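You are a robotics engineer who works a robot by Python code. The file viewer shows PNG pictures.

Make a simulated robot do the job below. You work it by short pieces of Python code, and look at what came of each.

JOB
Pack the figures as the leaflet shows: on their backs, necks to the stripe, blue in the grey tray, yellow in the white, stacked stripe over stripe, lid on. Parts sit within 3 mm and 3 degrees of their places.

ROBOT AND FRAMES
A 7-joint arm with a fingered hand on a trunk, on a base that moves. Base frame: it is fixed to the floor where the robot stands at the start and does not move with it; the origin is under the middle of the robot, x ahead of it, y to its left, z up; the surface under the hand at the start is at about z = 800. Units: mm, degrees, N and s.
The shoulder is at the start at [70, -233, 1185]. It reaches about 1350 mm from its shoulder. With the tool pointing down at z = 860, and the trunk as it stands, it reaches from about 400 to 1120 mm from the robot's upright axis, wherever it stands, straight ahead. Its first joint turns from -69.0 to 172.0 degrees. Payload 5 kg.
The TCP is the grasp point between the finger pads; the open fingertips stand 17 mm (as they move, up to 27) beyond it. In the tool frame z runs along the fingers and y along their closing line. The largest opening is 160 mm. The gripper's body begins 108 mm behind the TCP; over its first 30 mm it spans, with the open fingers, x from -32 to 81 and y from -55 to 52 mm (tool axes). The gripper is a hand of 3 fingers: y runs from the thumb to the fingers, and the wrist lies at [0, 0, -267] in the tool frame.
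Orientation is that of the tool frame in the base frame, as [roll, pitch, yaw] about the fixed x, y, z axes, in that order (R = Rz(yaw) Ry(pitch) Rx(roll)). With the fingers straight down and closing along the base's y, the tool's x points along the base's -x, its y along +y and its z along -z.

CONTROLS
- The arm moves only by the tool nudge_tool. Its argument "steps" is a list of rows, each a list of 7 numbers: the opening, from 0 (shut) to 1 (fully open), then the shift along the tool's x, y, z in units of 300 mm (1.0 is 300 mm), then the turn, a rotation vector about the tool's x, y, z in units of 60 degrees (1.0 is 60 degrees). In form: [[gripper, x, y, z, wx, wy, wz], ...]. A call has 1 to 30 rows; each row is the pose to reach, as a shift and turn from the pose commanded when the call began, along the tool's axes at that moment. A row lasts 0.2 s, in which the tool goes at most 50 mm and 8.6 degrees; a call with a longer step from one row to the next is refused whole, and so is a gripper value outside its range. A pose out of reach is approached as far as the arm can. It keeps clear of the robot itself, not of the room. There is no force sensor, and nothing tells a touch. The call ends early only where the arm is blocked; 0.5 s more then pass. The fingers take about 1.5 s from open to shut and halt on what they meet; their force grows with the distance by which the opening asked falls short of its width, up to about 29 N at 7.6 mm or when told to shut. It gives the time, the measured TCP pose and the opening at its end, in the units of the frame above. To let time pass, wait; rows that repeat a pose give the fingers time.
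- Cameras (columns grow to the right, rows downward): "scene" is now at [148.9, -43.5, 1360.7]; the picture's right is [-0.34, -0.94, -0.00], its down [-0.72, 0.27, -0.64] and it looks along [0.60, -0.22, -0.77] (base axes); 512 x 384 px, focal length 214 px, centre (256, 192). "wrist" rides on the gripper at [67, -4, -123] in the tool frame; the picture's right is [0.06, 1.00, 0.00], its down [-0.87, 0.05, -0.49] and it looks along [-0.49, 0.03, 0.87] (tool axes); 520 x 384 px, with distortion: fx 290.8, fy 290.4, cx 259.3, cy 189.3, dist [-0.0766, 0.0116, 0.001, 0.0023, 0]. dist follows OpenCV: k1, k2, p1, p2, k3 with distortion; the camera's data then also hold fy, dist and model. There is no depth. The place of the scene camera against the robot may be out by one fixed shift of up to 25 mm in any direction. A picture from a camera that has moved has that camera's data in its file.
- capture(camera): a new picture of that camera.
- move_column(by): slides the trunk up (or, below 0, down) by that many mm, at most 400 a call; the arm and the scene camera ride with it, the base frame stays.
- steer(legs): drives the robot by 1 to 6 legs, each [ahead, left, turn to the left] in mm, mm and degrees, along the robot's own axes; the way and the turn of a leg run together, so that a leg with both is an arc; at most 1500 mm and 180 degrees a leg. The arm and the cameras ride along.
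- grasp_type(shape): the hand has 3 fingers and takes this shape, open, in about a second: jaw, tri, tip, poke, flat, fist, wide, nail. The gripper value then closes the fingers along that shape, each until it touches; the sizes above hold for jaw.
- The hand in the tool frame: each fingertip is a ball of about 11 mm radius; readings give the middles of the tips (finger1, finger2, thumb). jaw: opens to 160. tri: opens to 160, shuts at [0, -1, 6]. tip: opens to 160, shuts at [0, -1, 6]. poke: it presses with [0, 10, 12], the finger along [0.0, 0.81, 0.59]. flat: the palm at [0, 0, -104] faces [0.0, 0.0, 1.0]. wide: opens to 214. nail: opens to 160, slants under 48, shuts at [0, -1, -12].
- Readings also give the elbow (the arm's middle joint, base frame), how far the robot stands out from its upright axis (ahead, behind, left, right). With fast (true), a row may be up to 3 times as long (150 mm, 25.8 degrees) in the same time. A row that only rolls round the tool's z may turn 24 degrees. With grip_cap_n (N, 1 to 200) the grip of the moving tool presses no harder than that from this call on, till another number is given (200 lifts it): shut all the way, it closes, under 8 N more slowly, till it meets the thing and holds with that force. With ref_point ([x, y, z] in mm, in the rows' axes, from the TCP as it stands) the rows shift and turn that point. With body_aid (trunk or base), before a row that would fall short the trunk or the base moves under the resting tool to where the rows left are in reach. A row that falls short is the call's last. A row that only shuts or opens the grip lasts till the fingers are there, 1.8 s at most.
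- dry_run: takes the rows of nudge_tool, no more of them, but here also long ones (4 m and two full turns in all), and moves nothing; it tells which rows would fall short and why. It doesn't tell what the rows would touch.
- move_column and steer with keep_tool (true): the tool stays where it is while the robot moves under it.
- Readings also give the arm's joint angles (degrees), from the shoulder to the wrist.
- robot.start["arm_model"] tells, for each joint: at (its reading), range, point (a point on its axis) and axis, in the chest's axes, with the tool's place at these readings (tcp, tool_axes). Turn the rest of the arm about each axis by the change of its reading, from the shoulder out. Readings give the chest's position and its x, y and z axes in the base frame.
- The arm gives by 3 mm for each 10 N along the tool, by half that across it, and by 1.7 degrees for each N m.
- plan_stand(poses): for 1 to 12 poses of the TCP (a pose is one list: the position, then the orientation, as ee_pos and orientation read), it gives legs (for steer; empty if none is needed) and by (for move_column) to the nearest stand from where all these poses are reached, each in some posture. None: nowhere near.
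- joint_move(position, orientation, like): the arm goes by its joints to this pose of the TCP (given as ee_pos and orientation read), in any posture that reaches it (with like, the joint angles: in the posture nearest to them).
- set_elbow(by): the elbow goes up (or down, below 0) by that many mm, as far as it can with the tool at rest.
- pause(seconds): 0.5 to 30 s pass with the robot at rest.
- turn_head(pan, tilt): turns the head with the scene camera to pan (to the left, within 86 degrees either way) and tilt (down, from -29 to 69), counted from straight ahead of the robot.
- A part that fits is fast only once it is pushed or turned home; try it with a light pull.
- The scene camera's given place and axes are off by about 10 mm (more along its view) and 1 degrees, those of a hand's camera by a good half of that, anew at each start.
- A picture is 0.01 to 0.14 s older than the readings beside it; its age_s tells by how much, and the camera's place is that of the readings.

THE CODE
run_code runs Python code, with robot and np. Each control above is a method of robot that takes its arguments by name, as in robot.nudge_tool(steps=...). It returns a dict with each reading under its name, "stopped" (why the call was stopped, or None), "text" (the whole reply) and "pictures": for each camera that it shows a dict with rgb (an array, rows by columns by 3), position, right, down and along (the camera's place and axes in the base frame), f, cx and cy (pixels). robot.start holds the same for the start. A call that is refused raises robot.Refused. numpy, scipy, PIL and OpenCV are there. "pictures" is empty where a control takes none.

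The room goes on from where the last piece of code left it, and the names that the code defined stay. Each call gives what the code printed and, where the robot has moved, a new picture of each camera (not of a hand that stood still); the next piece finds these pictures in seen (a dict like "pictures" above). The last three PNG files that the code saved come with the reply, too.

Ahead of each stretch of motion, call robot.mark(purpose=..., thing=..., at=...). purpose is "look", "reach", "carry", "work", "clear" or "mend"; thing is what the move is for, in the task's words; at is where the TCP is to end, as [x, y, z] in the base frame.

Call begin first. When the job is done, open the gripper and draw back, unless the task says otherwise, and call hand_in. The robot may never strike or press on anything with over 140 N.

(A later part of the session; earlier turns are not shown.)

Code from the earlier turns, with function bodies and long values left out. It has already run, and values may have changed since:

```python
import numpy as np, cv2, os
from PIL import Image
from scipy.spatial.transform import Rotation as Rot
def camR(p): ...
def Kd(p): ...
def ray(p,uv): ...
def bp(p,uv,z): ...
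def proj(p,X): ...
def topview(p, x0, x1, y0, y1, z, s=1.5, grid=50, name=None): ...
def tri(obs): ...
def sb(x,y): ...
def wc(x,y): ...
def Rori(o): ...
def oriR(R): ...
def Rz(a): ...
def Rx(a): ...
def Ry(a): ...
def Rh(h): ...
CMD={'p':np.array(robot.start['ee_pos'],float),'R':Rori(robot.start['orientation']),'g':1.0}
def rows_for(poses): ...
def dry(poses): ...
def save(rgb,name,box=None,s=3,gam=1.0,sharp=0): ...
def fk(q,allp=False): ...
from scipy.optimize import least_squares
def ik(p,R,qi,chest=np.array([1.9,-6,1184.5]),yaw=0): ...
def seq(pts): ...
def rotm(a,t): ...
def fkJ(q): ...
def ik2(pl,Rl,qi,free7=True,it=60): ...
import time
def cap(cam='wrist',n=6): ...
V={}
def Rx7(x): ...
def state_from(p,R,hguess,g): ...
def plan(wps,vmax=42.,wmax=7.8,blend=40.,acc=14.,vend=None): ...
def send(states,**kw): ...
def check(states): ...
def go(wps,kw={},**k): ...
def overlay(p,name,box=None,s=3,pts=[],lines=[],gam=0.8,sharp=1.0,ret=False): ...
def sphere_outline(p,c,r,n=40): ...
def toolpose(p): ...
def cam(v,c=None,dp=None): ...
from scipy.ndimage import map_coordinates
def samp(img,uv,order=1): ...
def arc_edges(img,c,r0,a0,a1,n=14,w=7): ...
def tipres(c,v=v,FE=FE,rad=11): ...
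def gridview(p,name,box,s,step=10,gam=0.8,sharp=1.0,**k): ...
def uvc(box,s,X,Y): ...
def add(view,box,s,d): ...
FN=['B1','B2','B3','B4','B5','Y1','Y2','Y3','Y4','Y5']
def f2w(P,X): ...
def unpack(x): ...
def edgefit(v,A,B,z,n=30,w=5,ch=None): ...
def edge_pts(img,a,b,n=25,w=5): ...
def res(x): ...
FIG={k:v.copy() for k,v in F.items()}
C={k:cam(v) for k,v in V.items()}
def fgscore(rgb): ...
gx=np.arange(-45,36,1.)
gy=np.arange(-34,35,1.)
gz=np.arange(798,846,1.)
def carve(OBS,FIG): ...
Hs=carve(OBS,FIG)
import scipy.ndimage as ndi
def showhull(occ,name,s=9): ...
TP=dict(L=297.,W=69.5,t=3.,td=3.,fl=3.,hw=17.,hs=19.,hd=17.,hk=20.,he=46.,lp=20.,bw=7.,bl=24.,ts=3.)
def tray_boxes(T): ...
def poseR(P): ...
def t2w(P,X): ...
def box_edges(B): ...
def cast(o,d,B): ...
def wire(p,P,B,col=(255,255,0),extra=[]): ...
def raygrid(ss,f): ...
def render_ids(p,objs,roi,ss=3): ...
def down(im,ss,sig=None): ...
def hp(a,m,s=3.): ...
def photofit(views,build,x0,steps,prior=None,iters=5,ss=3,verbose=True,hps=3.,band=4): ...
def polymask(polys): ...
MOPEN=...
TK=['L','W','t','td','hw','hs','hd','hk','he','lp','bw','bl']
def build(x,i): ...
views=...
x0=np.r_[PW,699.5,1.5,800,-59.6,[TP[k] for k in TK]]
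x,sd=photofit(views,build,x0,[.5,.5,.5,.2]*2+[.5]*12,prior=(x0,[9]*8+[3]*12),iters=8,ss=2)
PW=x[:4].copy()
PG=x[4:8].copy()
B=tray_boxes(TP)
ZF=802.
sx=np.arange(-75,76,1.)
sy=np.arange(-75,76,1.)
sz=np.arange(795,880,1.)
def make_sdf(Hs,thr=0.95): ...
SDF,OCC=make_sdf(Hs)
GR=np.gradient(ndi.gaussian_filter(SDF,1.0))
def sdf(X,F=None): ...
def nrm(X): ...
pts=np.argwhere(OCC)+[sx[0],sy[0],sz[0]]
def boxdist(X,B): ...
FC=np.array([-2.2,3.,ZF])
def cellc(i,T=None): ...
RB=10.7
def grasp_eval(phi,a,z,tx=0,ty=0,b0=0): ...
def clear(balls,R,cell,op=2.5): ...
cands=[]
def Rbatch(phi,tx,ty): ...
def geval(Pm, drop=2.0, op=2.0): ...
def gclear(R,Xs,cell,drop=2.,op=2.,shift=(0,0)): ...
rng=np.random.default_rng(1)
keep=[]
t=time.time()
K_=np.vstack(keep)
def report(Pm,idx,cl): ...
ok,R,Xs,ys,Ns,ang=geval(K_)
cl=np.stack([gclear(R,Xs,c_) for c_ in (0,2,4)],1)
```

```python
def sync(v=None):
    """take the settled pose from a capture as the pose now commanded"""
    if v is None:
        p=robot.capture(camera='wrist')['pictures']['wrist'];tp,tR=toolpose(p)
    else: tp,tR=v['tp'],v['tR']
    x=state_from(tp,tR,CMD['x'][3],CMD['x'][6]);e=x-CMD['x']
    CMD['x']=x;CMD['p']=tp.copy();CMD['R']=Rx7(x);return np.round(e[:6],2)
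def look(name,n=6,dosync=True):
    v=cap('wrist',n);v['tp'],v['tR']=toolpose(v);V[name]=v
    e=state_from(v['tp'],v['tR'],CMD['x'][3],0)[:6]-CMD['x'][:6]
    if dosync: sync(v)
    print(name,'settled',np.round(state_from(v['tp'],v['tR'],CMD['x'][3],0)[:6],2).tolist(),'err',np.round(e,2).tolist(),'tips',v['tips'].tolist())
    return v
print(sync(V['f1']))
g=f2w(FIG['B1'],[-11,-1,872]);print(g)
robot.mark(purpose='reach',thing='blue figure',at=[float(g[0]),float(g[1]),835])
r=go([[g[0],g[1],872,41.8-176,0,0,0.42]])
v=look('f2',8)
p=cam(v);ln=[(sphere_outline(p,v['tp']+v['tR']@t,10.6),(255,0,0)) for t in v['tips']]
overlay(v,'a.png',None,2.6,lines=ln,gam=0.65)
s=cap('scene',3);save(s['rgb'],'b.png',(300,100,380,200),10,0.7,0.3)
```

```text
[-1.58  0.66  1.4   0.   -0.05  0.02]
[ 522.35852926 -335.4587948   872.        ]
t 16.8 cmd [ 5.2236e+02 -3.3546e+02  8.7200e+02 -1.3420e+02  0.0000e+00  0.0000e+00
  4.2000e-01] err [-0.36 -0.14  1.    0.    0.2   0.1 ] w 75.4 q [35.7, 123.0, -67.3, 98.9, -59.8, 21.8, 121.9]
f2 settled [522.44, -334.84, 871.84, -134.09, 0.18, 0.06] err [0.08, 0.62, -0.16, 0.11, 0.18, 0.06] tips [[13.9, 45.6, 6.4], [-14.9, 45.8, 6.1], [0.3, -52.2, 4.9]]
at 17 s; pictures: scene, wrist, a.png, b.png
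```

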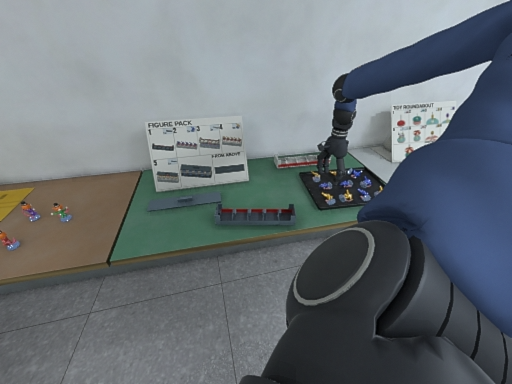

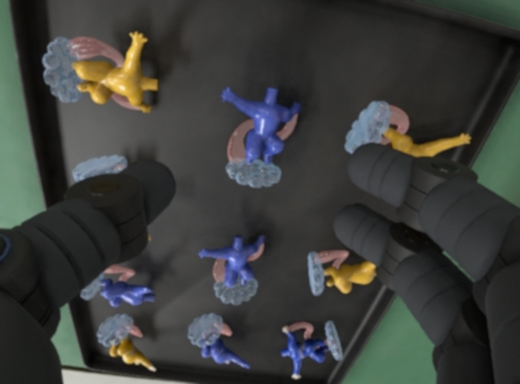

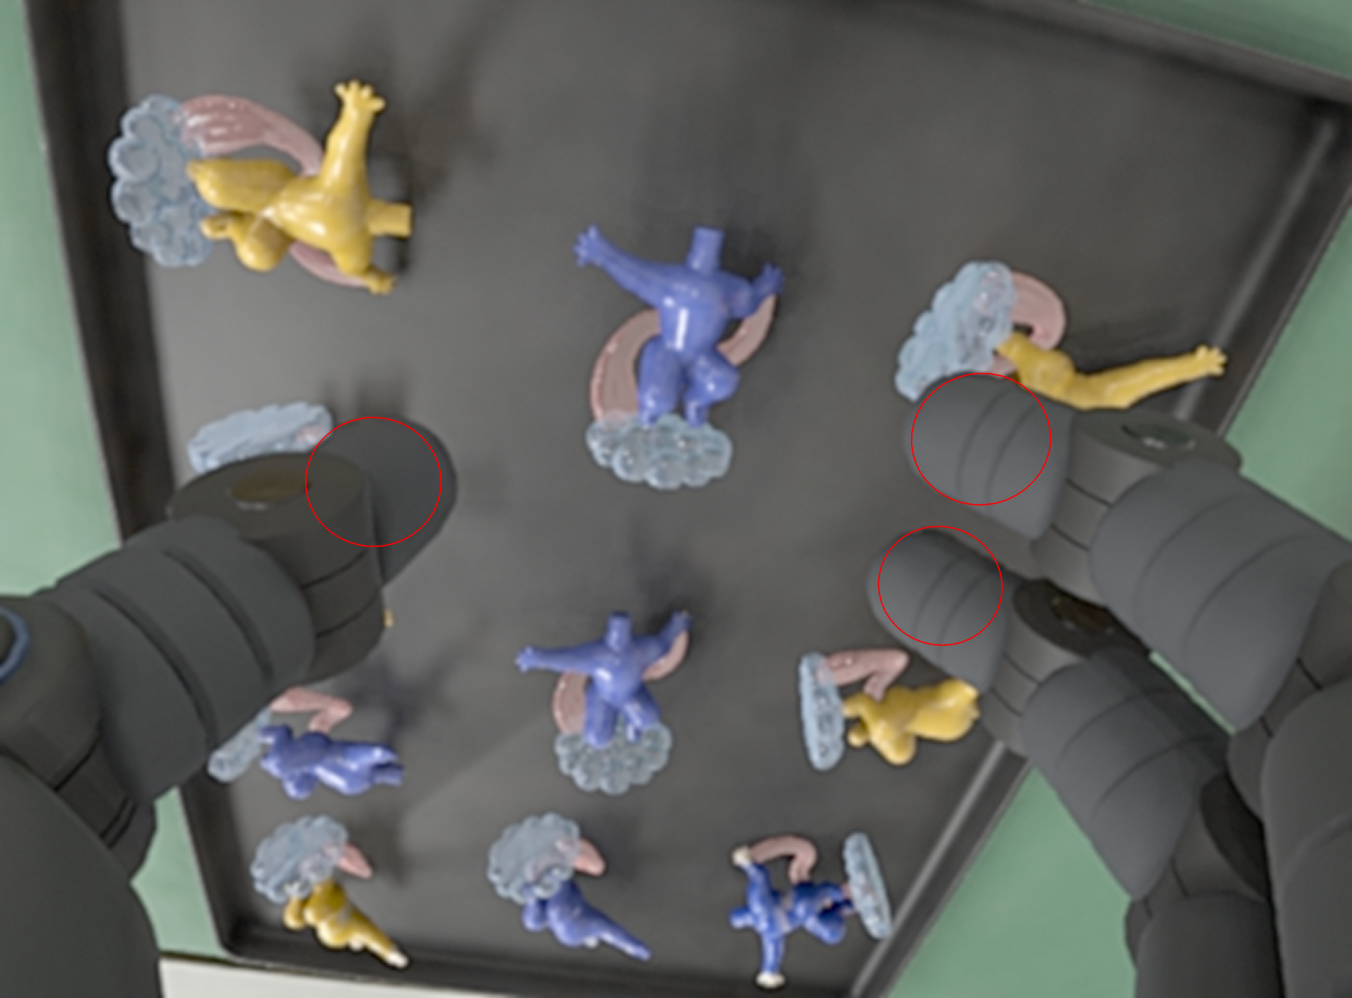

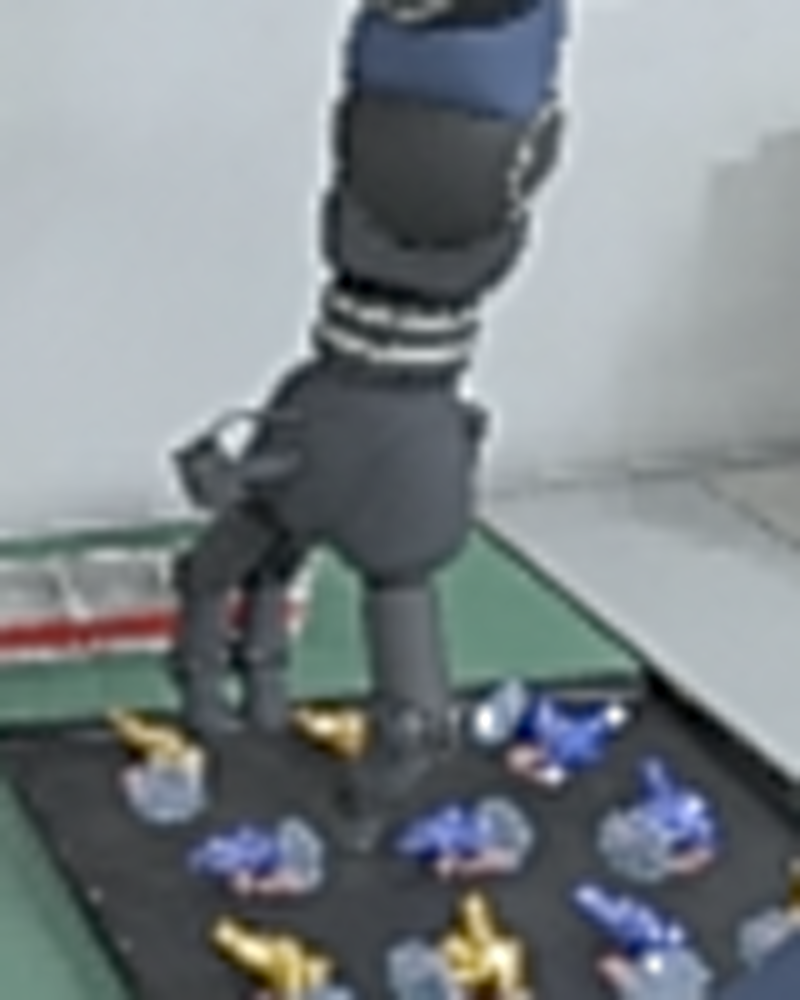

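```python
def toolcam(v=None):
    return cam(dict(tp=np.zeros(3),tR=np.eye(3),rgb=None if v is None else v['rgb']))
def bpx(uv,x):
    p=toolcam();r=ray(p,uv)[0];return p['position']+r*(x-p['position'][0])/r[0]
print('cam',toolcam()['position'])
for nm,uv,x in [('f1 hub',(445,168),26),('f2 hub',(412,236),-4),('th hub',(104,187),13),('f1 hub open',(517,175),26),('f2 hub open',(476,244),-4),('th hub open',(19,183),13),('f2 mid hub',(482,322),-3),('th mid hub',(-3,243),14)]:
    print(nm,np.round(bpx(uv,x),1))
print(robot.dry_run(steps=[[.42,0,0,0,0,0,0]])['text'])
t=np.array(robot.dry_run(steps=[[.42,0,0,0,0,0,0]])['fingertips at the last pose, as now bent (base frame)']);print(np.round((t-v['tp'])@v['tR'],1))
overlay(v,'a.png',(205,75,315,200),9,gam=0.8)
overlay(v,'b.png',(35,20,175,125),9,gam=0.8)
```

```text
cam [  61.73237753   -7.02077447 -103.42147532]
f1 hub [ 26.   58.1 -16.9]
f2 hub [ -4.   57.1 -15.4]
th hub [ 13.  -55.3 -20.5]
f1 hub open [ 26.   84.3 -18.3]
f2 hub open [ -4.   82.1 -18.8]
th hub open [ 13.  -85.  -21.1]
f2 mid hub [ -3.   59.  -54.9]
th mid hub [ 14.  -67.7 -52. ]
every row is in reach
fingertips at the last pose, as now bent (base frame): [[566.0, -355.0, 867.0], [545.0, -377.0, 867.0], [488.0, -300.0, 868.0]]
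[[ 15.8  45.3   4.7]
 [-14.6  45.6   4.7]
 [  1.1 -49.    4. ]]
at 17 s; pictures: scene, wrist, a.png, b.png
```

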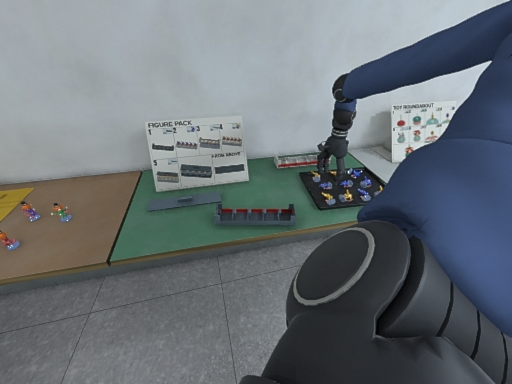

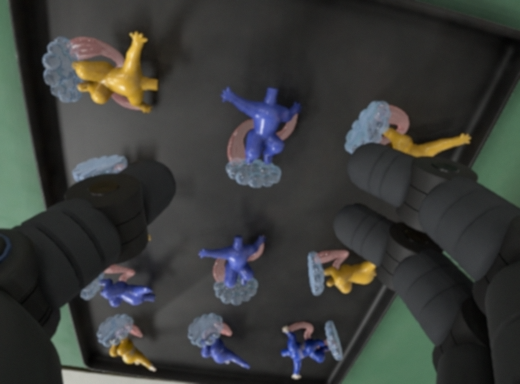

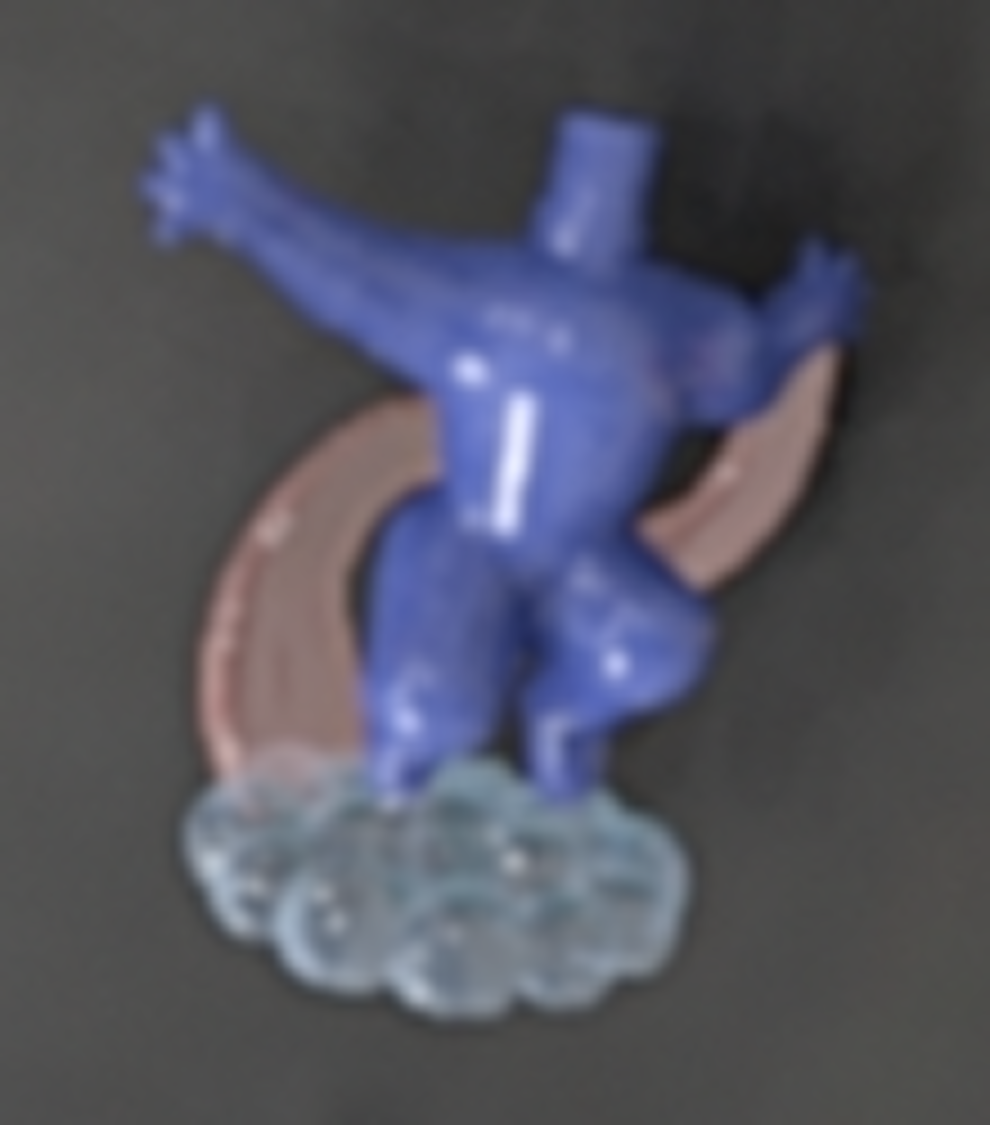

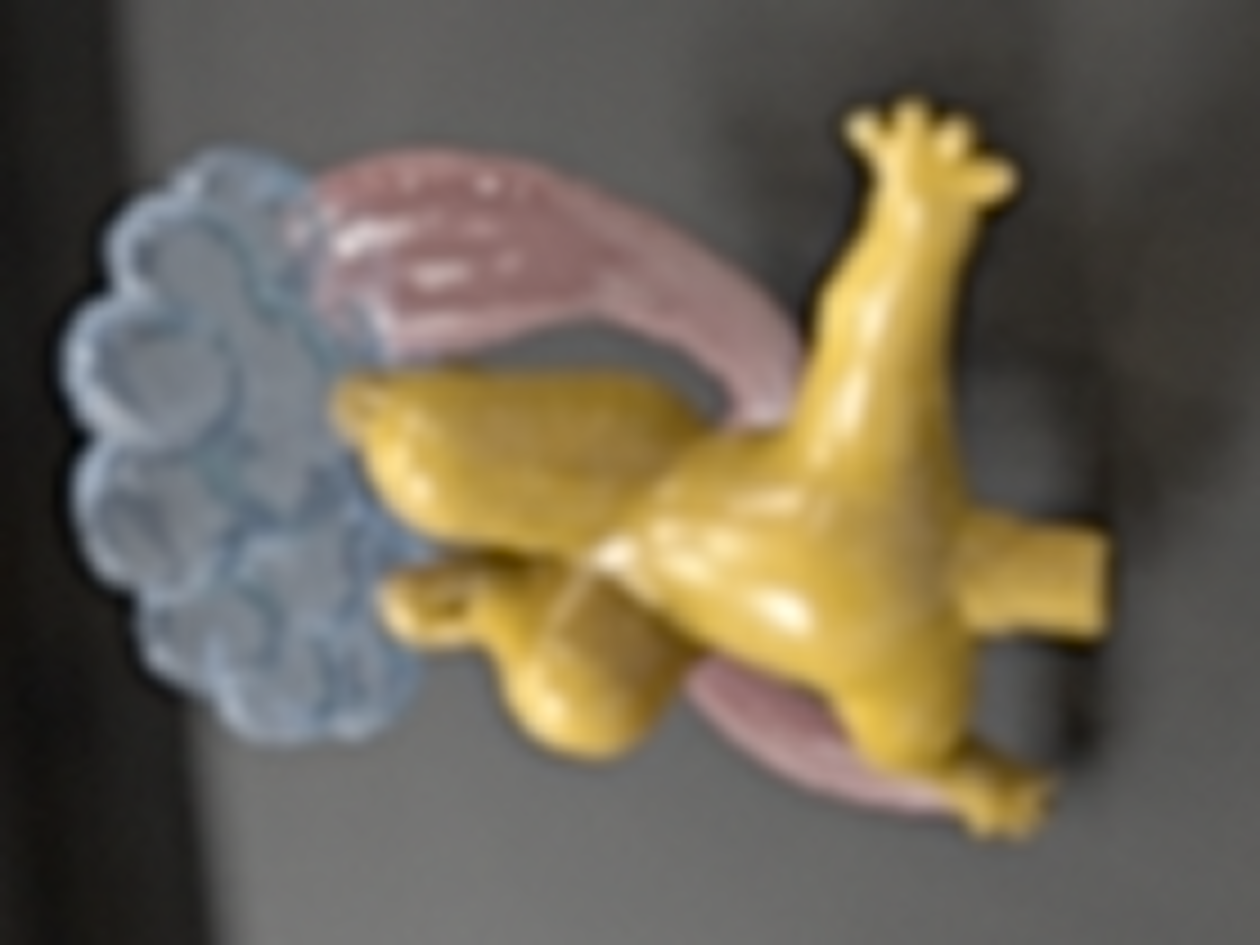

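```python
def scores(rgb,col):
    a=np.asarray(rgb,np.float32);R_,G_,B_=a[...,0],a[...,1],a[...,2]
    body=(B_-G_)/27 if col=='B' else np.minimum((R_-B_)/62,(G_-B_)/36)
    pink=(R_-G_-0.45*np.maximum(G_-B_,0)+0.15*np.maximum(B_-G_,0))/12.5
    return body,pink
def sdimg(score,box,up=4):
    a=cv2.resize(score[box[1]:box[3],box[0]:box[2]].astype(np.float32),None,fx=up,fy=up,interpolation=cv2.INTER_CUBIC)>1
    return (np.where(a,-(ndi.distance_transform_edt(a)-.5),ndi.distance_transform_edt(~a)-.5)/up).astype(np.float32)
def F6(P): # (x,y,yaw) on the black tray -> pose6 of figure frame with origin on the floor
    return np.array([P[0],P[1],ZF,P[2],0,0.])
hx=np.arange(-36,32.1,.6);hy=np.arange(-26,34.1,.6);hz=np.arange(-4,41.1,.6)
HG=np.stack(np.meshgrid(hx,hy,hz,indexing='ij'),-1).reshape(-1,3)
MASKS={'f1':MOPEN,'f0':MOPEN,'w0':MOPEN,'g0':MOPEN,'f2':polymask([[(0,215),(60,195),(68,177),(130,157),(165,158),(181,185),(172,215),(152,232),(150,255),(120,270),(62,310),(65,384),(0,384)],[(520,205),(480,168),(415,152),(370,138),(342,160),(345,190),(352,200),(329,215),(335,245),(375,275),(395,295),(430,350),(432,384),(520,384)]])}
def wholescore(rgb):
    a=np.asarray(rgb,np.float32);R_,G_,B_=a[...,0],a[...,1],a[...,2]
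    b1,pk=scores(rgb,'B');b2,_=scores(rgb,'Y')
    cloud=(B_-R_)/12.
    return cv2.GaussianBlur(np.maximum.reduce([b1,b2,pk,np.minimum(cloud,(B_-G_+2)/6)]),(0,0),.4),np.minimum(cloud,np.minimum((B_-G_+2)/6,2.2-b1*1.2))
def roi_of(p,P,pad=8):
    c=np.array([[x,y,z] for x in (-31,27) for y in (-21,28) for z in (0,35)]);uv=proj(p,t2w(P,c))
    return [int(max(0,uv[:,0].min()-pad)),int(max(0,uv[:,1].min()-pad)),int(min(520,uv[:,0].max()+pad)),int(min(384,uv[:,1].max()+pad))]
def carve2(OBS):
    outs=[[],[]]
    for k,f,P in OBS:
        v=V[k];p=cam(v);box=roi_of(p,P);X=t2w(P,HG);uv=proj(p,X);mm=((X-p['position'])@p['along'])/p['f']
        ws,cl=wholescore(v['rgb']);bs,_=scores(v['rgb'],f[0]);occl=(~MASKS[k])*3.
        ws=np.maximum(ws,ndi.binary_fill_holes((cl>1)|(bs>1))*ndi.binary_erosion(ndi.binary_fill_holes(cl>1))*2.)
        vd=poseR(P).T@(p['position']-P[:3]);behind=vd[0]/np.linalg.norm(vd)<0.1
        for j,sc in enumerate((np.maximum(ws,occl),np.maximum(np.maximum(bs,ndi.grey_dilation(cl,3) if behind else bs),occl))):
            D=sdimg(sc,box);q=(uv-box[:2]+.5)*4-.5
            s=map_coordinates(D,[q[:,1],q[:,0]],order=1,mode='nearest')*mm
            s[(uv[:,0]<1)|(uv[:,0]>518)|(uv[:,1]<1)|(uv[:,1]>382)]=-9
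            outs[j].append((s-0.35*np.maximum(mm-0.5,0)).astype(np.float32))
    res=[]
    for o in outs:
        o=np.array(o);o.partition(len(o)-4,axis=0);top=np.sort(o[-4:],0)
        res.append(top[:3].mean(0).reshape(len(hx),len(hy),len(hz)))
    return res
def truesdf(h,extra=None):
    o=ndi.gaussian_filter(h,0.7)<0
    if extra is not None: o&=extra
    lab,n=ndi.label(o);o=lab==(np.argmax(ndi.sum(o,lab,range(1,n+1)))+1)
    return ndi.gaussian_filter(np.where(o,-(ndi.distance_transform_edt(o)-.5),ndi.distance_transform_edt(~o)-.5)*.6,0.9).astype(np.float32)
def hs(F,X):
    c=((X.reshape(-1,3)-[hx[0],hy[0],hz[0]])/.6).T
    return map_coordinates(F,c,order=1,mode='nearest').reshape(X.shape[:-1])
def raymin(F,p,P,d,step=0.8):
    R=poseR(P);o=R.T@(p['position']-np.array(P[:3]));dd=d@R
    tc=((np.array([0,3,17.])-o)@dd.T);ts=tc[:,None]+np.arange(-36,36,step)
    s=hs(F,o+ts[...,None]*dd[:,None]);return s.min(1)
def contour(sc,box,up=4):
    a=cv2.resize(sc[box[1]:box[3],box[0]:box[2]].astype(np.float32),None,fx=up,fy=up,interpolation=cv2.INTER_CUBIC)>1
    cs,_=cv2.findContours(cv2.resize(a.astype(np.uint8),None,fx=2,fy=2,interpolation=cv2.INTER_NEAREST),cv2.RETR_LIST,cv2.CHAIN_APPROX_NONE)
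    q=[c[::8,0] for c in cs if len(c)>60]
    if not q: return np.zeros((0,2))
    q=(np.vstack(q)+.5)/(2*up)-.5+box[:2]
    return q[(q[:,0]>box[0]+1)&(q[:,0]<box[2]-2)&(q[:,1]>box[1]+1)&(q[:,1]<box[3]-2)]
def figdata(v,col,P,mask,black=True,p=None):
    p=p or cam(v);box=roi_of(p,P);bs,pk=scores(v['rgb'],col);ws,cl=wholescore(v['rgb'])
    mk=ndi.binary_erosion(mask,iterations=1,border_value=1)
    at=lambda m,q:m[np.round(q[:,1]).astype(int),np.round(q[:,0]).astype(int)]
    qb=contour(bs,box);qb=qb[at(mk,qb)]
    R=poseR(P);o=R.T@(p['position']-np.array(P[:3]))
    if len(qb) and o[0]/np.linalg.norm(o)<0.1: qb=qb[raymin(HC,p,P,ray(p,qb))>1.2]
    if black: qw=contour(ws,box);qw=qw[at(mk,qw)]
    else:
        red=ndi.binary_dilation(pk>5,iterations=4)
        qw=contour(pk,box);qw=qw[at(mk&~red&~ndi.binary_dilation(bs>.8,iterations=2),qw)]
        if len(qw): qw=qw[raymin(HC,p,P,ray(p,qw))>1.5]
    return qb,qw
def figfit(obs,P0,free=(0,1,3),prior=None,gate=3.5,rounds=2):
    """obs: list of (cam,qb,qw)"""
    P=np.array(P0,float);free=list(free)
    for rd in range(rounds):
        D=[]
        for p,qb,qw in obs:
            for F,q in ((HB,qb),(HW,qw)):
                if len(q)==0: continue
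                d=ray(p,q);d=d[np.abs(raymin(F,p,P,d))<(gate if rd==0 else 1.8)]
                if len(d): D.append((F,p,d,170/np.linalg.norm(p['position']-P[:3])))
        def f(x,raw=False):
            Q=P.copy();Q[free]=x
            r=np.concatenate([raymin(F,p,Q,d)*(1 if raw else w) for F,p,d,w in D])
            if prior is not None and not raw: r=np.r_[r,(x-np.array(prior[0])[free])/np.array(prior[1])[free]*0.8]
            return r
        def jac(x):
            return np.stack([(f(x+e*.25)-f(x-e*.25))/.5 for e in np.eye(len(x))],1)
        s=least_squares(f,P[free],jac,loss='cauchy',f_scale=0.5,max_nfev=15,xtol=1e-6);P[free]=s.x
    r=f(s.x,True)
    return P,len(r),float(np.median(np.abs(r))),float(np.median(r))
FP={f:F6(FIG[f]) for f in FN}
VIEWS={f:['f0','f1','f2'] for f in FN}
for f in ('B3','Y2','B2','Y1'): VIEWS[f].append('w0')
VIEWS['Y4'].remove('f2')
def rebuild(extra=[]):
    global HW,HB,HC,hw_,hb_
    hw_,hb_=carve2([(k,f,FP[f]) for f in FN for k in VIEWS[f]]+extra)
    X=HG.reshape(len(hx),len(hy),len(hz),3)
    HW=truesdf(hw_,X[...,2]>-0.5);HB=truesdf(np.maximum(hb_,hw_-.3),X[...,0]>-19.5);HC=truesdf(hw_,(X[...,0]<-19.8)&(X[...,2]>-.5))
t=time.time();rebuild();print(time.time()-t)
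for f in FN:
    P,n,e,b=figfit([(cam(V[k]),*figdata(V[k],f[0],FP[f],MASKS[k])) for k in VIEWS[f]],FP[f]);print(f,np.round(P-FP[f],2)[[0,1,3]],n,round(e,2),round(b,2));FP[f]=P
print(time.time()-t)
```

```text
15.691444158554077
B1 [-0.25  0.74 -0.97] 1039 0.57 0.52
B2 [0.23 0.37 0.39] 1036 0.47 0.23
B3 [-0.88  0.41  0.1 ] 853 0.69 0.24
B4 [-0.22 -0.96  3.35] 608 0.63 0.57
B5 [-0.64  0.02  2.84] 428 0.67 0.62
Y1 [-0.22  0.19  0.6 ] 876 0.38 0.25
Y2 [-0.18  0.7   0.02] 877 0.41 0.05
Y3 [-0.09  0.41 -1.27] 1354 0.41 0.18
Y4 [-0.81 -0.65  0.91] 488 0.29 0.01
Y5 [ 0.23  0.61 -0.22] 537 0.36 -0.35
30.83673405647278
at 17 s; pictures: none, as the robot has not moved
```

```python
for it in range(3):
    rebuild()
    out=[]
    for f in FN:
        P,n,e,b=figfit([(cam(V[k]),*figdata(V[k],f[0],FP[f],MASKS[k])) for k in VIEWS[f]],FP[f]);out.append((f,np.round(P-FP[f],1)[[0,1,3]].tolist(),round(e,2),round(b,2)));FP[f]=P
    print(out)
rebuild()
def shade(F,view,s=9,F2=None):
    # view: 'top','bottom','side','side2','end','end2'
    ax,rev={'top':(2,1),'bottom':(2,0),'side':(1,0),'side2':(1,1),'end':(0,1),'end2':(0,0)}[view]
    o=F<0;oo=np.flip(o,ax) if rev else o;d=oo.argmax(ax);m=oo.any(ax);idx=(o.shape[ax]-1-d) if rev else d
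    g=np.stack(np.gradient(ndi.gaussian_filter(F,1.)),-1);n=np.take_along_axis(g,np.expand_dims(idx,ax)[...,None].repeat(3,-1),ax).squeeze(ax)
    n/=np.linalg.norm(n,axis=-1,keepdims=True)+1e-9;sh=np.abs(n[...,ax])*.8+.2
    colr=np.ones(sh.shape+(3,))*[255,200,200]
    if F2 is not None: colr[np.take_along_axis(F2,np.expand_dims(idx,ax),ax).squeeze(ax)<1.0]=[140,160,255]
    im=(colr*sh[...,None]*m[...,None]).astype(np.uint8).transpose(1,0,2)[::-1]
    xv,yv=[a for i,a in enumerate((hx,hy,hz)) if i!=ax]
    im=np.ascontiguousarray(cv2.resize(im,None,fx=s*.6,fy=s*.6,interpolation=cv2.INTER_LINEAR))
    for x in range(-40,50,10):
        u=int((x-xv[0]+.3)*s);cv2.line(im,(u,0),(u,im.shape[0]),(0,140,0),1);cv2.putText(im,str(x),(u+2,12),0,0.4,(255,255,0),1)
        w=int((yv[-1]-x+.3)*s);cv2.line(im,(0,w),(im.shape[1],w),(0,140,0),1);cv2.putText(im,str(x),(2,w-2),0,0.4,(255,255,0),1)
    return im
def tile(rows):
    H=[max(i.shape[0] for i in r) for r in rows];Wd=max(sum(i.shape[1] for i in r) for r in rows);out=np.zeros((sum(H),Wd,3),np.uint8);y=0
    for r,h in zip(rows,H):
        x=0
        for i in r: out[y:y+i.shape[0],x:x+i.shape[1]]=i;x+=i.shape[1]
        y+=h
    return out
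Image.fromarray(tile([[shade(HW,'top',F2=HB),shade(HW,'bottom',F2=HB)],[shade(HW,'side',F2=HB),shade(HW,'end',F2=HB)],[shade(HW,'side2',F2=HB),shade(HW,'end2',F2=HB)]])).save('a.png')
def modelline(p,P,F,box,col):
    u,w=np.meshgrid(np.arange(box[0],box[2],1.),np.arange(box[1],box[3],1.))
    s=raymin(F,p,P,ray(p,np.c_[u.ravel(),w.ravel()])).reshape(u.shape)
    a=cv2.resize(s.astype(np.float32),None,fx=6,fy=6,interpolation=cv2.INTER_CUBIC)<0
    cs,_=cv2.findContours(a.astype(np.uint8),cv2.RETR_LIST,cv2.CHAIN_APPROX_NONE)
    return [((c[:,0]+.5)/6-.5+box[:2],col) for c in cs]
def figview(v,P,s=6,p=None,pad=8,pts=[],lines=[],gam=.8):
    p=p or cam(v);box=roi_of(p,P,pad)
    return overlay(v,None,box,s,pts=pts,lines=modelline(p,P,HW,box,(255,0,0))+modelline(p,P,HB,box,(0,255,0))+lines,ret=True,gam=gam)
Image.fromarray(tile([[figview(V['f2'],FP[f],5) for f in ('B1','Y3')],[figview(V['f2'],FP[f],5) for f in ('B2','B3','B4')],[figview(V['f1'],FP[f],5) for f in ('Y1','Y4','B5')]])).save('b.png')
pts=HG[HW.ravel()<0];print(pts.min(0),pts.max(0),pts.mean(0))
```

```text
[('B1', [-0.4, 0.3, -0.9], 0.5, 0.45), ('B2', [-0.1, 0.2, 0.3], 0.43, 0.12), ('B3', [-0.1, 0.1, -0.1], 0.64, 0.17), ('B4', [-0.0, 0.2, 0.0], 0.59, 0.5), ('B5', [0.4, 0.4, -1.5], 0.7, 0.64), ('Y1', [-0.1, -0.0, 0.2], 0.38, 0.21), ('Y2', [-0.1, 0.3, -0.4], 0.38, -0.0), ('Y3', [0.1, 0.2, -0.2], 0.36, 0.08), ('Y4', [0.1, 0.1, -0.2], 0.26, -0.07), ('Y5', [0.5, 0.3, -1.4], 0.4, -0.39)]
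[('B1', [-0.2, 0.2, -0.4], 0.48, 0.44), ('B2', [-0.2, 0.1, 0.0], 0.41, 0.08), ('B3', [0.0, -0.0, -0.1], 0.65, 0.16), ('B4', [0.1, 0.2, -0.7], 0.6, 0.5), ('B5', [0.4, 0.3, -1.2], 0.74, 0.65), ('Y1', [-0.0, 0.1, -0.2], 0.37, 0.21), ('Y2', [-0.1, 0.3, -0.6], 0.39, -0.01), ('Y3', [0.1, 0.1, -0.0], 0.33, 0.05), ('Y4', [0.2, 0.1, -0.4], 0.25, -0.07), ('Y5', [0.3, 0.1, -0.7], 0.4, -0.4)]
[('B1', [-0.2, 0.1, -0.2], 0.47, 0.42), ('B2', [-0.2, 0.1, -0.1], 0.4, 0.08), ('B3', [0.1, -0.0, -0.0], 0.65, 0.15), ('B4', [0.1, 0.2, -0.4], 0.57, 0.47), ('B5', [0.4, 0.2, -1.2], 0.71, 0.63), ('Y1', [0.1, 0.2, -0.3], 0.39, 0.21), ('Y2', [-0.0, 0.2, -0.4], 0.38, -0.02), ('Y3', [0.1, 0.2, -0.3], 0.34, 0.06), ('Y4', [0.2, 0.0, -0.5], 0.25, -0.08), ('Y5', [0.3, 0.1, -0.8], 0.41, -0.4)]
[-14.4 -17.    2.6] [24.6 20.2 32. ] [ 5.09598287 -0.69899786 19.52493362]
at 17 s; pictures: a.png, b.png
```

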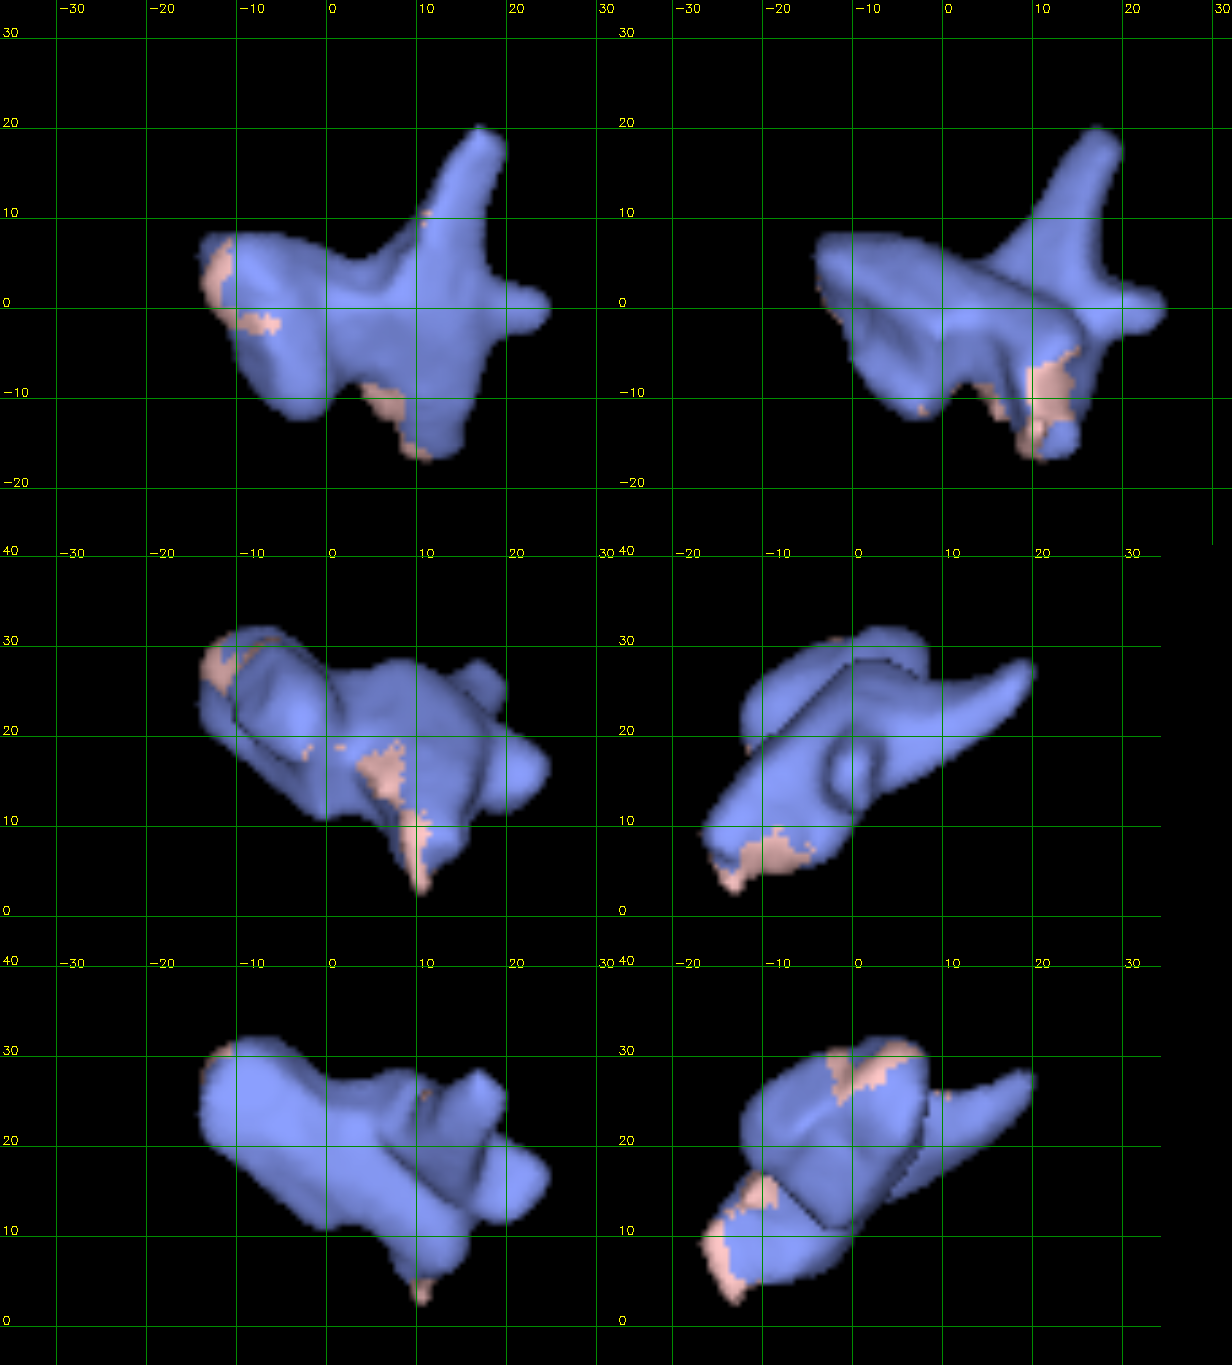

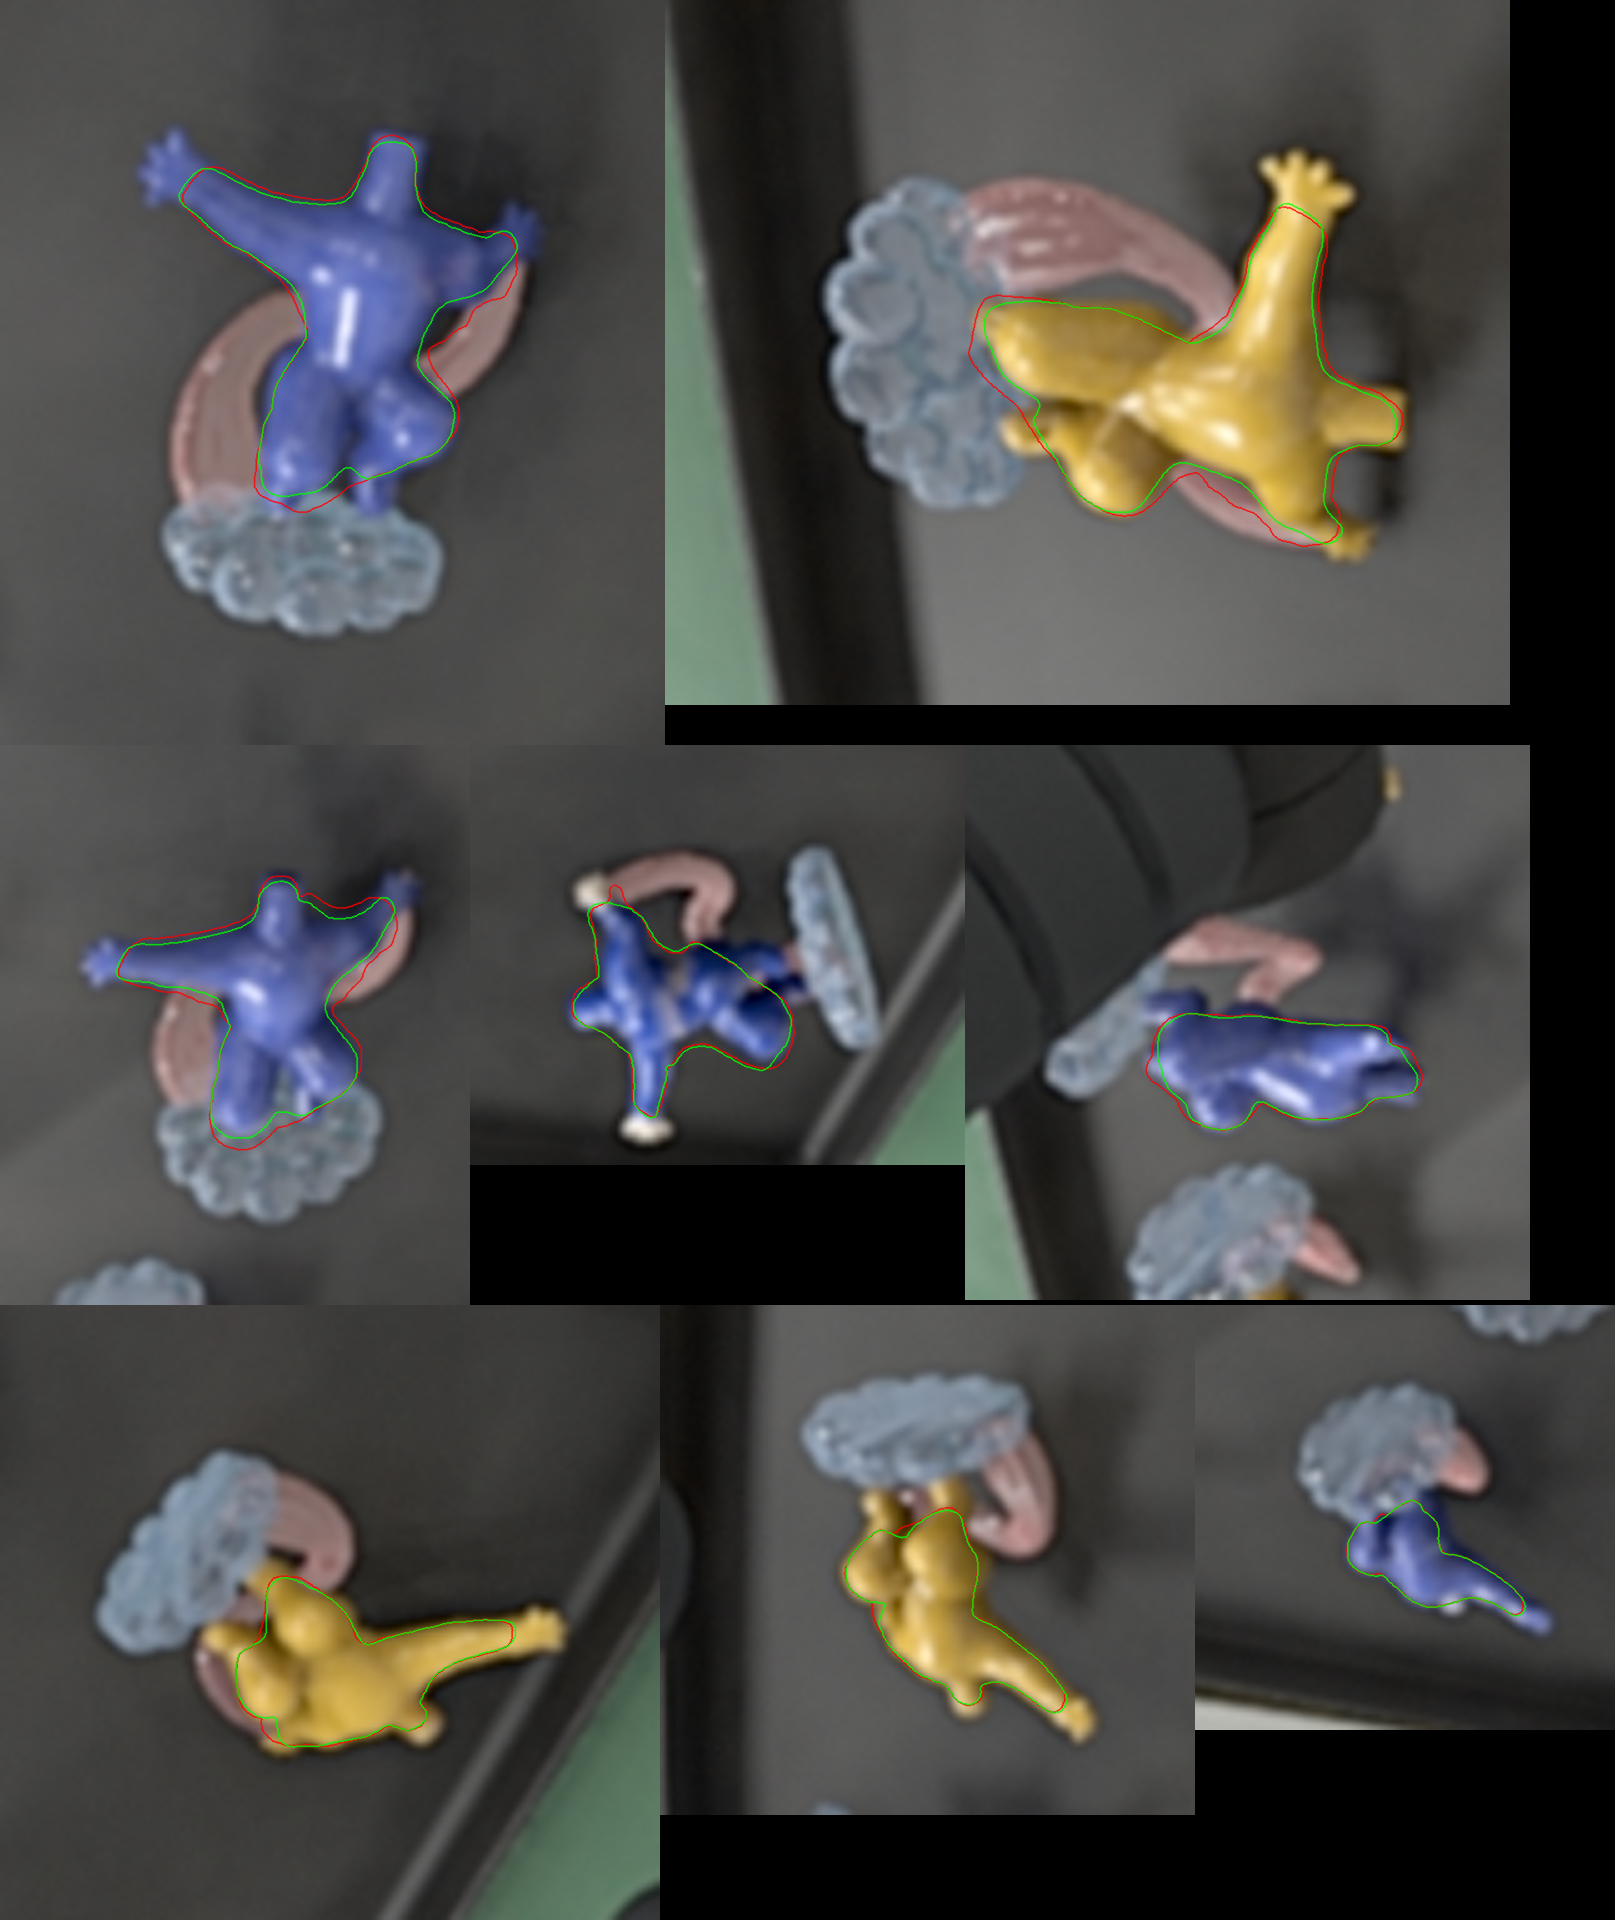

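```python
ND=[];LK=[]
def chain(cls,nodes):
    ids=[]
    for n in nodes: ND.append((cls,np.array(n,float)));ids.append(len(ND)-1)
    if len(ids)==1: LK.append((ids[0],ids[0]))
    for a,b in zip(ids,ids[1:]): LK.append((a,b))
    return ids
chain(0,[(16,0,17.5,3.3),(21.5,0,17.5,3.1)])
chain(0,[(23.6,2.2*np.cos(a),17.5+2.2*np.sin(a),1.1) for a in np.linspace(0,2*np.pi,7)[:-1]]);LK.append((len(ND)-1,len(ND)-6))
chain(0,[(11,0,21,6.8),(6,0,21.5,6),(2,0,21,5.5),(-1,0,20,6)])
chain(0,[(12,3,22,5),(13,7,23,4.2),(16,14,25.5,3),(18.5,19.5,28,2.2),(20,22.5,29,2.6)]);h=len(ND)-1
for q in [(23.5,23,29),(22,25.5,30),(20,26,30),(17.5,25,30)]: chain(0,[q+(1.,)]);LK.append((h,len(ND)-1))
chain(0,[(12,-3,19,5),(12,-7,17,4),(11,-12,13,3.2),(13,-15,8,2.2),(15,-16.5,5.5,2.4)]);h=len(ND)-1
for q in [(17.5,-15.5,4),(16.5,-18.5,4)]: chain(0,[q+(1.,)]);LK.append((h,len(ND)-1))
chain(0,[(-2,4,20,5),(-6,4,23.5,5.2),(-9,4,27,4.8),(-13,5,22,3),(-17.5,5.5,20,2)])
chain(0,[(-1,-3,20,5),(-4,-7.5,24,4.6),(-8,-5,21,3.5),(-12,-4,20,2.4),(-15.5,-5,21,2)])
chain(1,[(-21,13,16,4.2),(-15,14.5,15.5,4),(-9,14.5,14,3.6),(-3,13,10,3.2),(0,8,5.5,3),(-1,3,3.5,2.8),(-3,-3,3,2.8),(-4,-10,3,2.8),(0,-15,3.5,2.8),(6,-16.5,4,2.6),(12,-16,5,1.7)])
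chain(1,[(-21,12,11,4),(-15,13,11,3.6),(-9,13.5,10.5,3.2),(-4,12,8,2.8)])
ring=[chain(2,[(-24.2,2+12.3*np.cos(a),15.7+12.3*np.sin(a),4.1)])[0] for a in np.linspace(0,2*np.pi,15)[:-1]]
cen=chain(2,[(-24.2,2,15.7,4.)])[0]
for i in ring: LK.append((cen,i))
N0=np.array([n for _,n in ND]);NC=np.array([c for c,_ in ND]);NP=N0.copy()
Wm=[];SC=[]
for a,b in LK:
    L=np.linalg.norm(N0[a,:3]-N0[b,:3]);n=max(1,int(np.ceil(L/(0.5*min(N0[a,3],N0[b,3])))))
    for t in (np.linspace(0,1,n+1) if a!=b else [0]):
        w=np.zeros(len(ND));w[a]+=1-t;w[b]+=t;Wm.append(w);SC.append(NC[a])
Wm,ui=np.unique(np.round(Wm,6),axis=0,return_index=True);SC=np.array(SC)[ui];print(Wm.shape)
def raydist(o,d,S):
    """signed distance of rays to spheres S(n,4): returns min dist, index, unit vector ray->centre, depth"""
    c=S[:,:3]-o;t=d@c.T;D=np.sqrt(np.maximum((c*c).sum(1)-t*t,1e-9));s=D-S[:,3];k=s.argmin(1);i=np.arange(len(d))
    u=(c[k]-t[i,k][:,None]*d)/D[i,k][:,None]
    return s[i,k],k,u,t[i,k]
def local(p,P,d):
    R=poseR(P);return R.T@(p['position']-np.array(P[:3])),d@R
def cscores(rgb,col):
    a=np.asarray(rgb,np.float32);R_,G_,B_=a[...,0],a[...,1],a[...,2]
    b,pk=scores(rgb,col);b1,_=scores(rgb,'B')
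    if col=='B': b=(B_-G_)/25
    else: b=np.minimum((R_-B_)/58,(G_-B_)/36)
    return b,cv2.GaussianBlur(pk,(0,0),.5),cv2.GaussianBlur(np.minimum((B_-R_)/11.,(B_-G_+2)/6),(0,0),.5)
def figdata(v,col,P,mask,black=True,p=None,gate=4,S=None):
    p=p or cam(v);box=roi_of(p,P);sc=cscores(v['rgb'],col);S=Wm@NP if S is None else S
    at=lambda m,q:m[np.round(q[:,1]).astype(int),np.round(q[:,0]).astype(int)]
    nb=ndi.binary_dilation(sc[0]>.9,iterations=2);npk=ndi.binary_dilation(sc[1]>.9,iterations=2)
    red=ndi.binary_dilation((sc[1]>4.2),iterations=3)&(not black)
    out=[]
    for c_ in range(3):
        q=contour(sc[c_],box)
        if c_==2 and not black: q=q[:0]
        if len(q): q=q[at(mask&~red&[True,~nb,~nb&~npk][c_],q)]
        if len(q):
            d=ray(p,q);o,dd=local(p,P,d);r=[raydist(o,dd,S[SC==j]) for j in range(3)];k=np.abs(r[c_][0])<gate
            if c_==0: k&=~((r[2][0]<1.2)&(r[2][3]<r[0][3]+2))&~((r[1][0]<0.7)&(r[1][3]<r[0][3]))
            if c_==1: k&=r[2][0]>1.5
            q=q[k]
        out.append(q)
    return out
def pose_jac(u,ctr,P):
    # d(residual)/d(pose): moving the sphere by delta in figure frame changes distance by u.delta
    R=poseR(P);J=np.zeros((len(u),6));uw=u@R.T;J[:,:3]=uw;cw=ctr@R.T
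    J[:,3]=np.cross([0,0,1],cw).__mul__(uw).sum(1)*np.pi/180
    for j,ax in ((4,[1,0,0]),(5,[0,1,0])): J[:,j]=(np.cross(ax,ctr)*u).sum(1)*np.pi/180
    return J
import scipy.sparse as sp
FP={f:F6(FIG[f]) for f in FN};BIAS=np.zeros(6)
def fitall(OB,iters=6,gate=4,fs=.5,sn=2.):
    global NP,BIAS
    keys=sorted({f for _,f,_,_ in OB});nn=NP.size
    data=[(cam(V[k]),f,figdata(V[k],f[0],FP[f],MASKS[k],black,gate=gate),free) for k,f,black,free in OB]
    data=[(p,f,[ray(p,q) if len(q) else np.zeros((0,3)) for q in Q],free) for p,f,Q,free in data]
    for it in range(iters):
        S=Wm@NP;n=nn+6*len(keys)+6;H=np.zeros((n,n));g=np.zeros(n);al=[]
        for p,f,Q,free in data:
            mm=np.linalg.norm(p['position']-FP[f][:3])/290
            for c_,d in enumerate(Q):
                if not len(d): continue
                ii=np.nonzero(SC==c_)[0];o,dd=local(p,FP[f],d);s,k,u,_=raydist(o,dd,S[ii]);k=ii[k];bi=c_+3*(f[0]=='Y')
                s=s-BIAS[bi]*mm
                J=np.zeros((len(s),n));J[:,:nn]=(Wm[k][:,:,None]*np.c_[u,-np.ones(len(s))][:,None,:]).reshape(len(s),-1)
                j=nn+6*keys.index(f);J[:,j:j+6]=pose_jac(u,S[k,:3],FP[f])*np.array(free);J[:,n-6+bi]=-mm
                w=1/(1+(s/(fs*max(mm,.6)/.6))**2)/(mm*1.2)**2
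                H+=J.T@(J*w[:,None]);g+=J.T@(w*s);al.append(s/mm)
        pr=np.tile([1/sn**2,1/sn**2,1/sn**2,1/.7**2],len(NP));H[np.arange(nn),np.arange(nn)]+=pr+1;g[:nn]+=pr*(NP-N0).ravel()
        H[np.arange(nn,n),np.arange(nn,n)]+=2;H[np.arange(n-6,n),np.arange(n-6,n)]+=10;g[-6:]+=10*BIAS
        dx=-np.linalg.solve(H,g);NP=NP+dx[:nn].reshape(NP.shape);NP[:,3]=np.maximum(NP[:,3],.7);BIAS=BIAS+dx[-6:]
        for i,f in enumerate(keys): FP[f]=FP[f]+dx[nn+6*i:nn+6*i+6]
    al=np.concatenate(al);print(len(al),'median px',np.median(np.abs(al)).round(3),'bias',BIAS.round(2))
OB=[(k,f,True,[1,1,0,1,0,0]) for f in FN for k in VIEWS[f]]
t=time.time()
for gate,fs in ((4,1.5),(3,.8),(2.5,.5),(2,.4)): fitall(OB,gate=gate,fs=fs)
print(time.time()-t);print({f:np.round(FP[f]-F6(FIG[f]),1)[[0,1,3]].tolist() for f in FN})
def modelline(p,P,box,cols=((0,255,0),(255,0,0),(255,255,0))):
    u,w=np.meshgrid(np.arange(box[0],box[2],1.),np.arange(box[1],box[3],1.));o,dd=local(p,P,ray(p,np.c_[u.ravel(),w.ravel()]));S=Wm@NP;out=[]
    r=[raydist(o,dd,S[SC==j]) for j in range(3)]
    for j in range(3):
        a=cv2.resize(r[j][0].reshape(u.shape).astype(np.float32),None,fx=6,fy=6,interpolation=cv2.INTER_CUBIC)<0
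        cs,_=cv2.findContours(a.astype(np.uint8),cv2.RETR_LIST,cv2.CHAIN_APPROX_NONE)
        out+=[((c[:,0]+.5)/6-.5+box[:2],cols[j]) for c in cs]
    return out
def figview(v,P,s=6,p=None,pad=2,pts=[],lines=[],gam=.8):
    p=p or cam(v);box=roi_of(p,P,pad)
    return overlay(v,None,box,s,pts=pts,lines=modelline(p,P,box)+lines,ret=True,gam=gam)
Image.fromarray(tile([[figview(V['f2'],FP[f],5) for f in ('B1','Y3')],[figview(V['f2'],FP[f],5) for f in ('B2','B3','B4')],[figview(V['f1'],FP[f],5) for f in ('Y1','Y4','B5')]])).save('b.png')
```

```text
(319, 68)
9196 median px 0.284 bias [-0.01  0.26 -0.1  -0.36  0.22 -0.34]
9274 median px 0.271 bias [-0.    0.24 -0.14 -0.35  0.19 -0.35]
9219 median px 0.261 bias [ 0.02  0.23 -0.13 -0.33  0.17 -0.33]
9126 median px 0.255 bias [ 0.03  0.22 -0.12 -0.31  0.16 -0.29]
6.8888466358184814
{'B1': [-1.3, 0.6, -2.7], 'B2': [-0.4, 0.2, -0.1], 'B3': [-0.3, -0.2, -0.6], 'B4': [-1.1, -0.3, 2.2], 'B5': [0.3, 0.7, -0.5], 'Y1': [-0.6, 0.2, 1.6], 'Y2': [-0.5, 0.5, 0.1], 'Y3': [-0.4, 0.7, -0.7], 'Y4': [-0.9, -0.1, 1.8], 'Y5': [0.3, 1.0, 0.7]}
at 17 s; pictures: b.png
```

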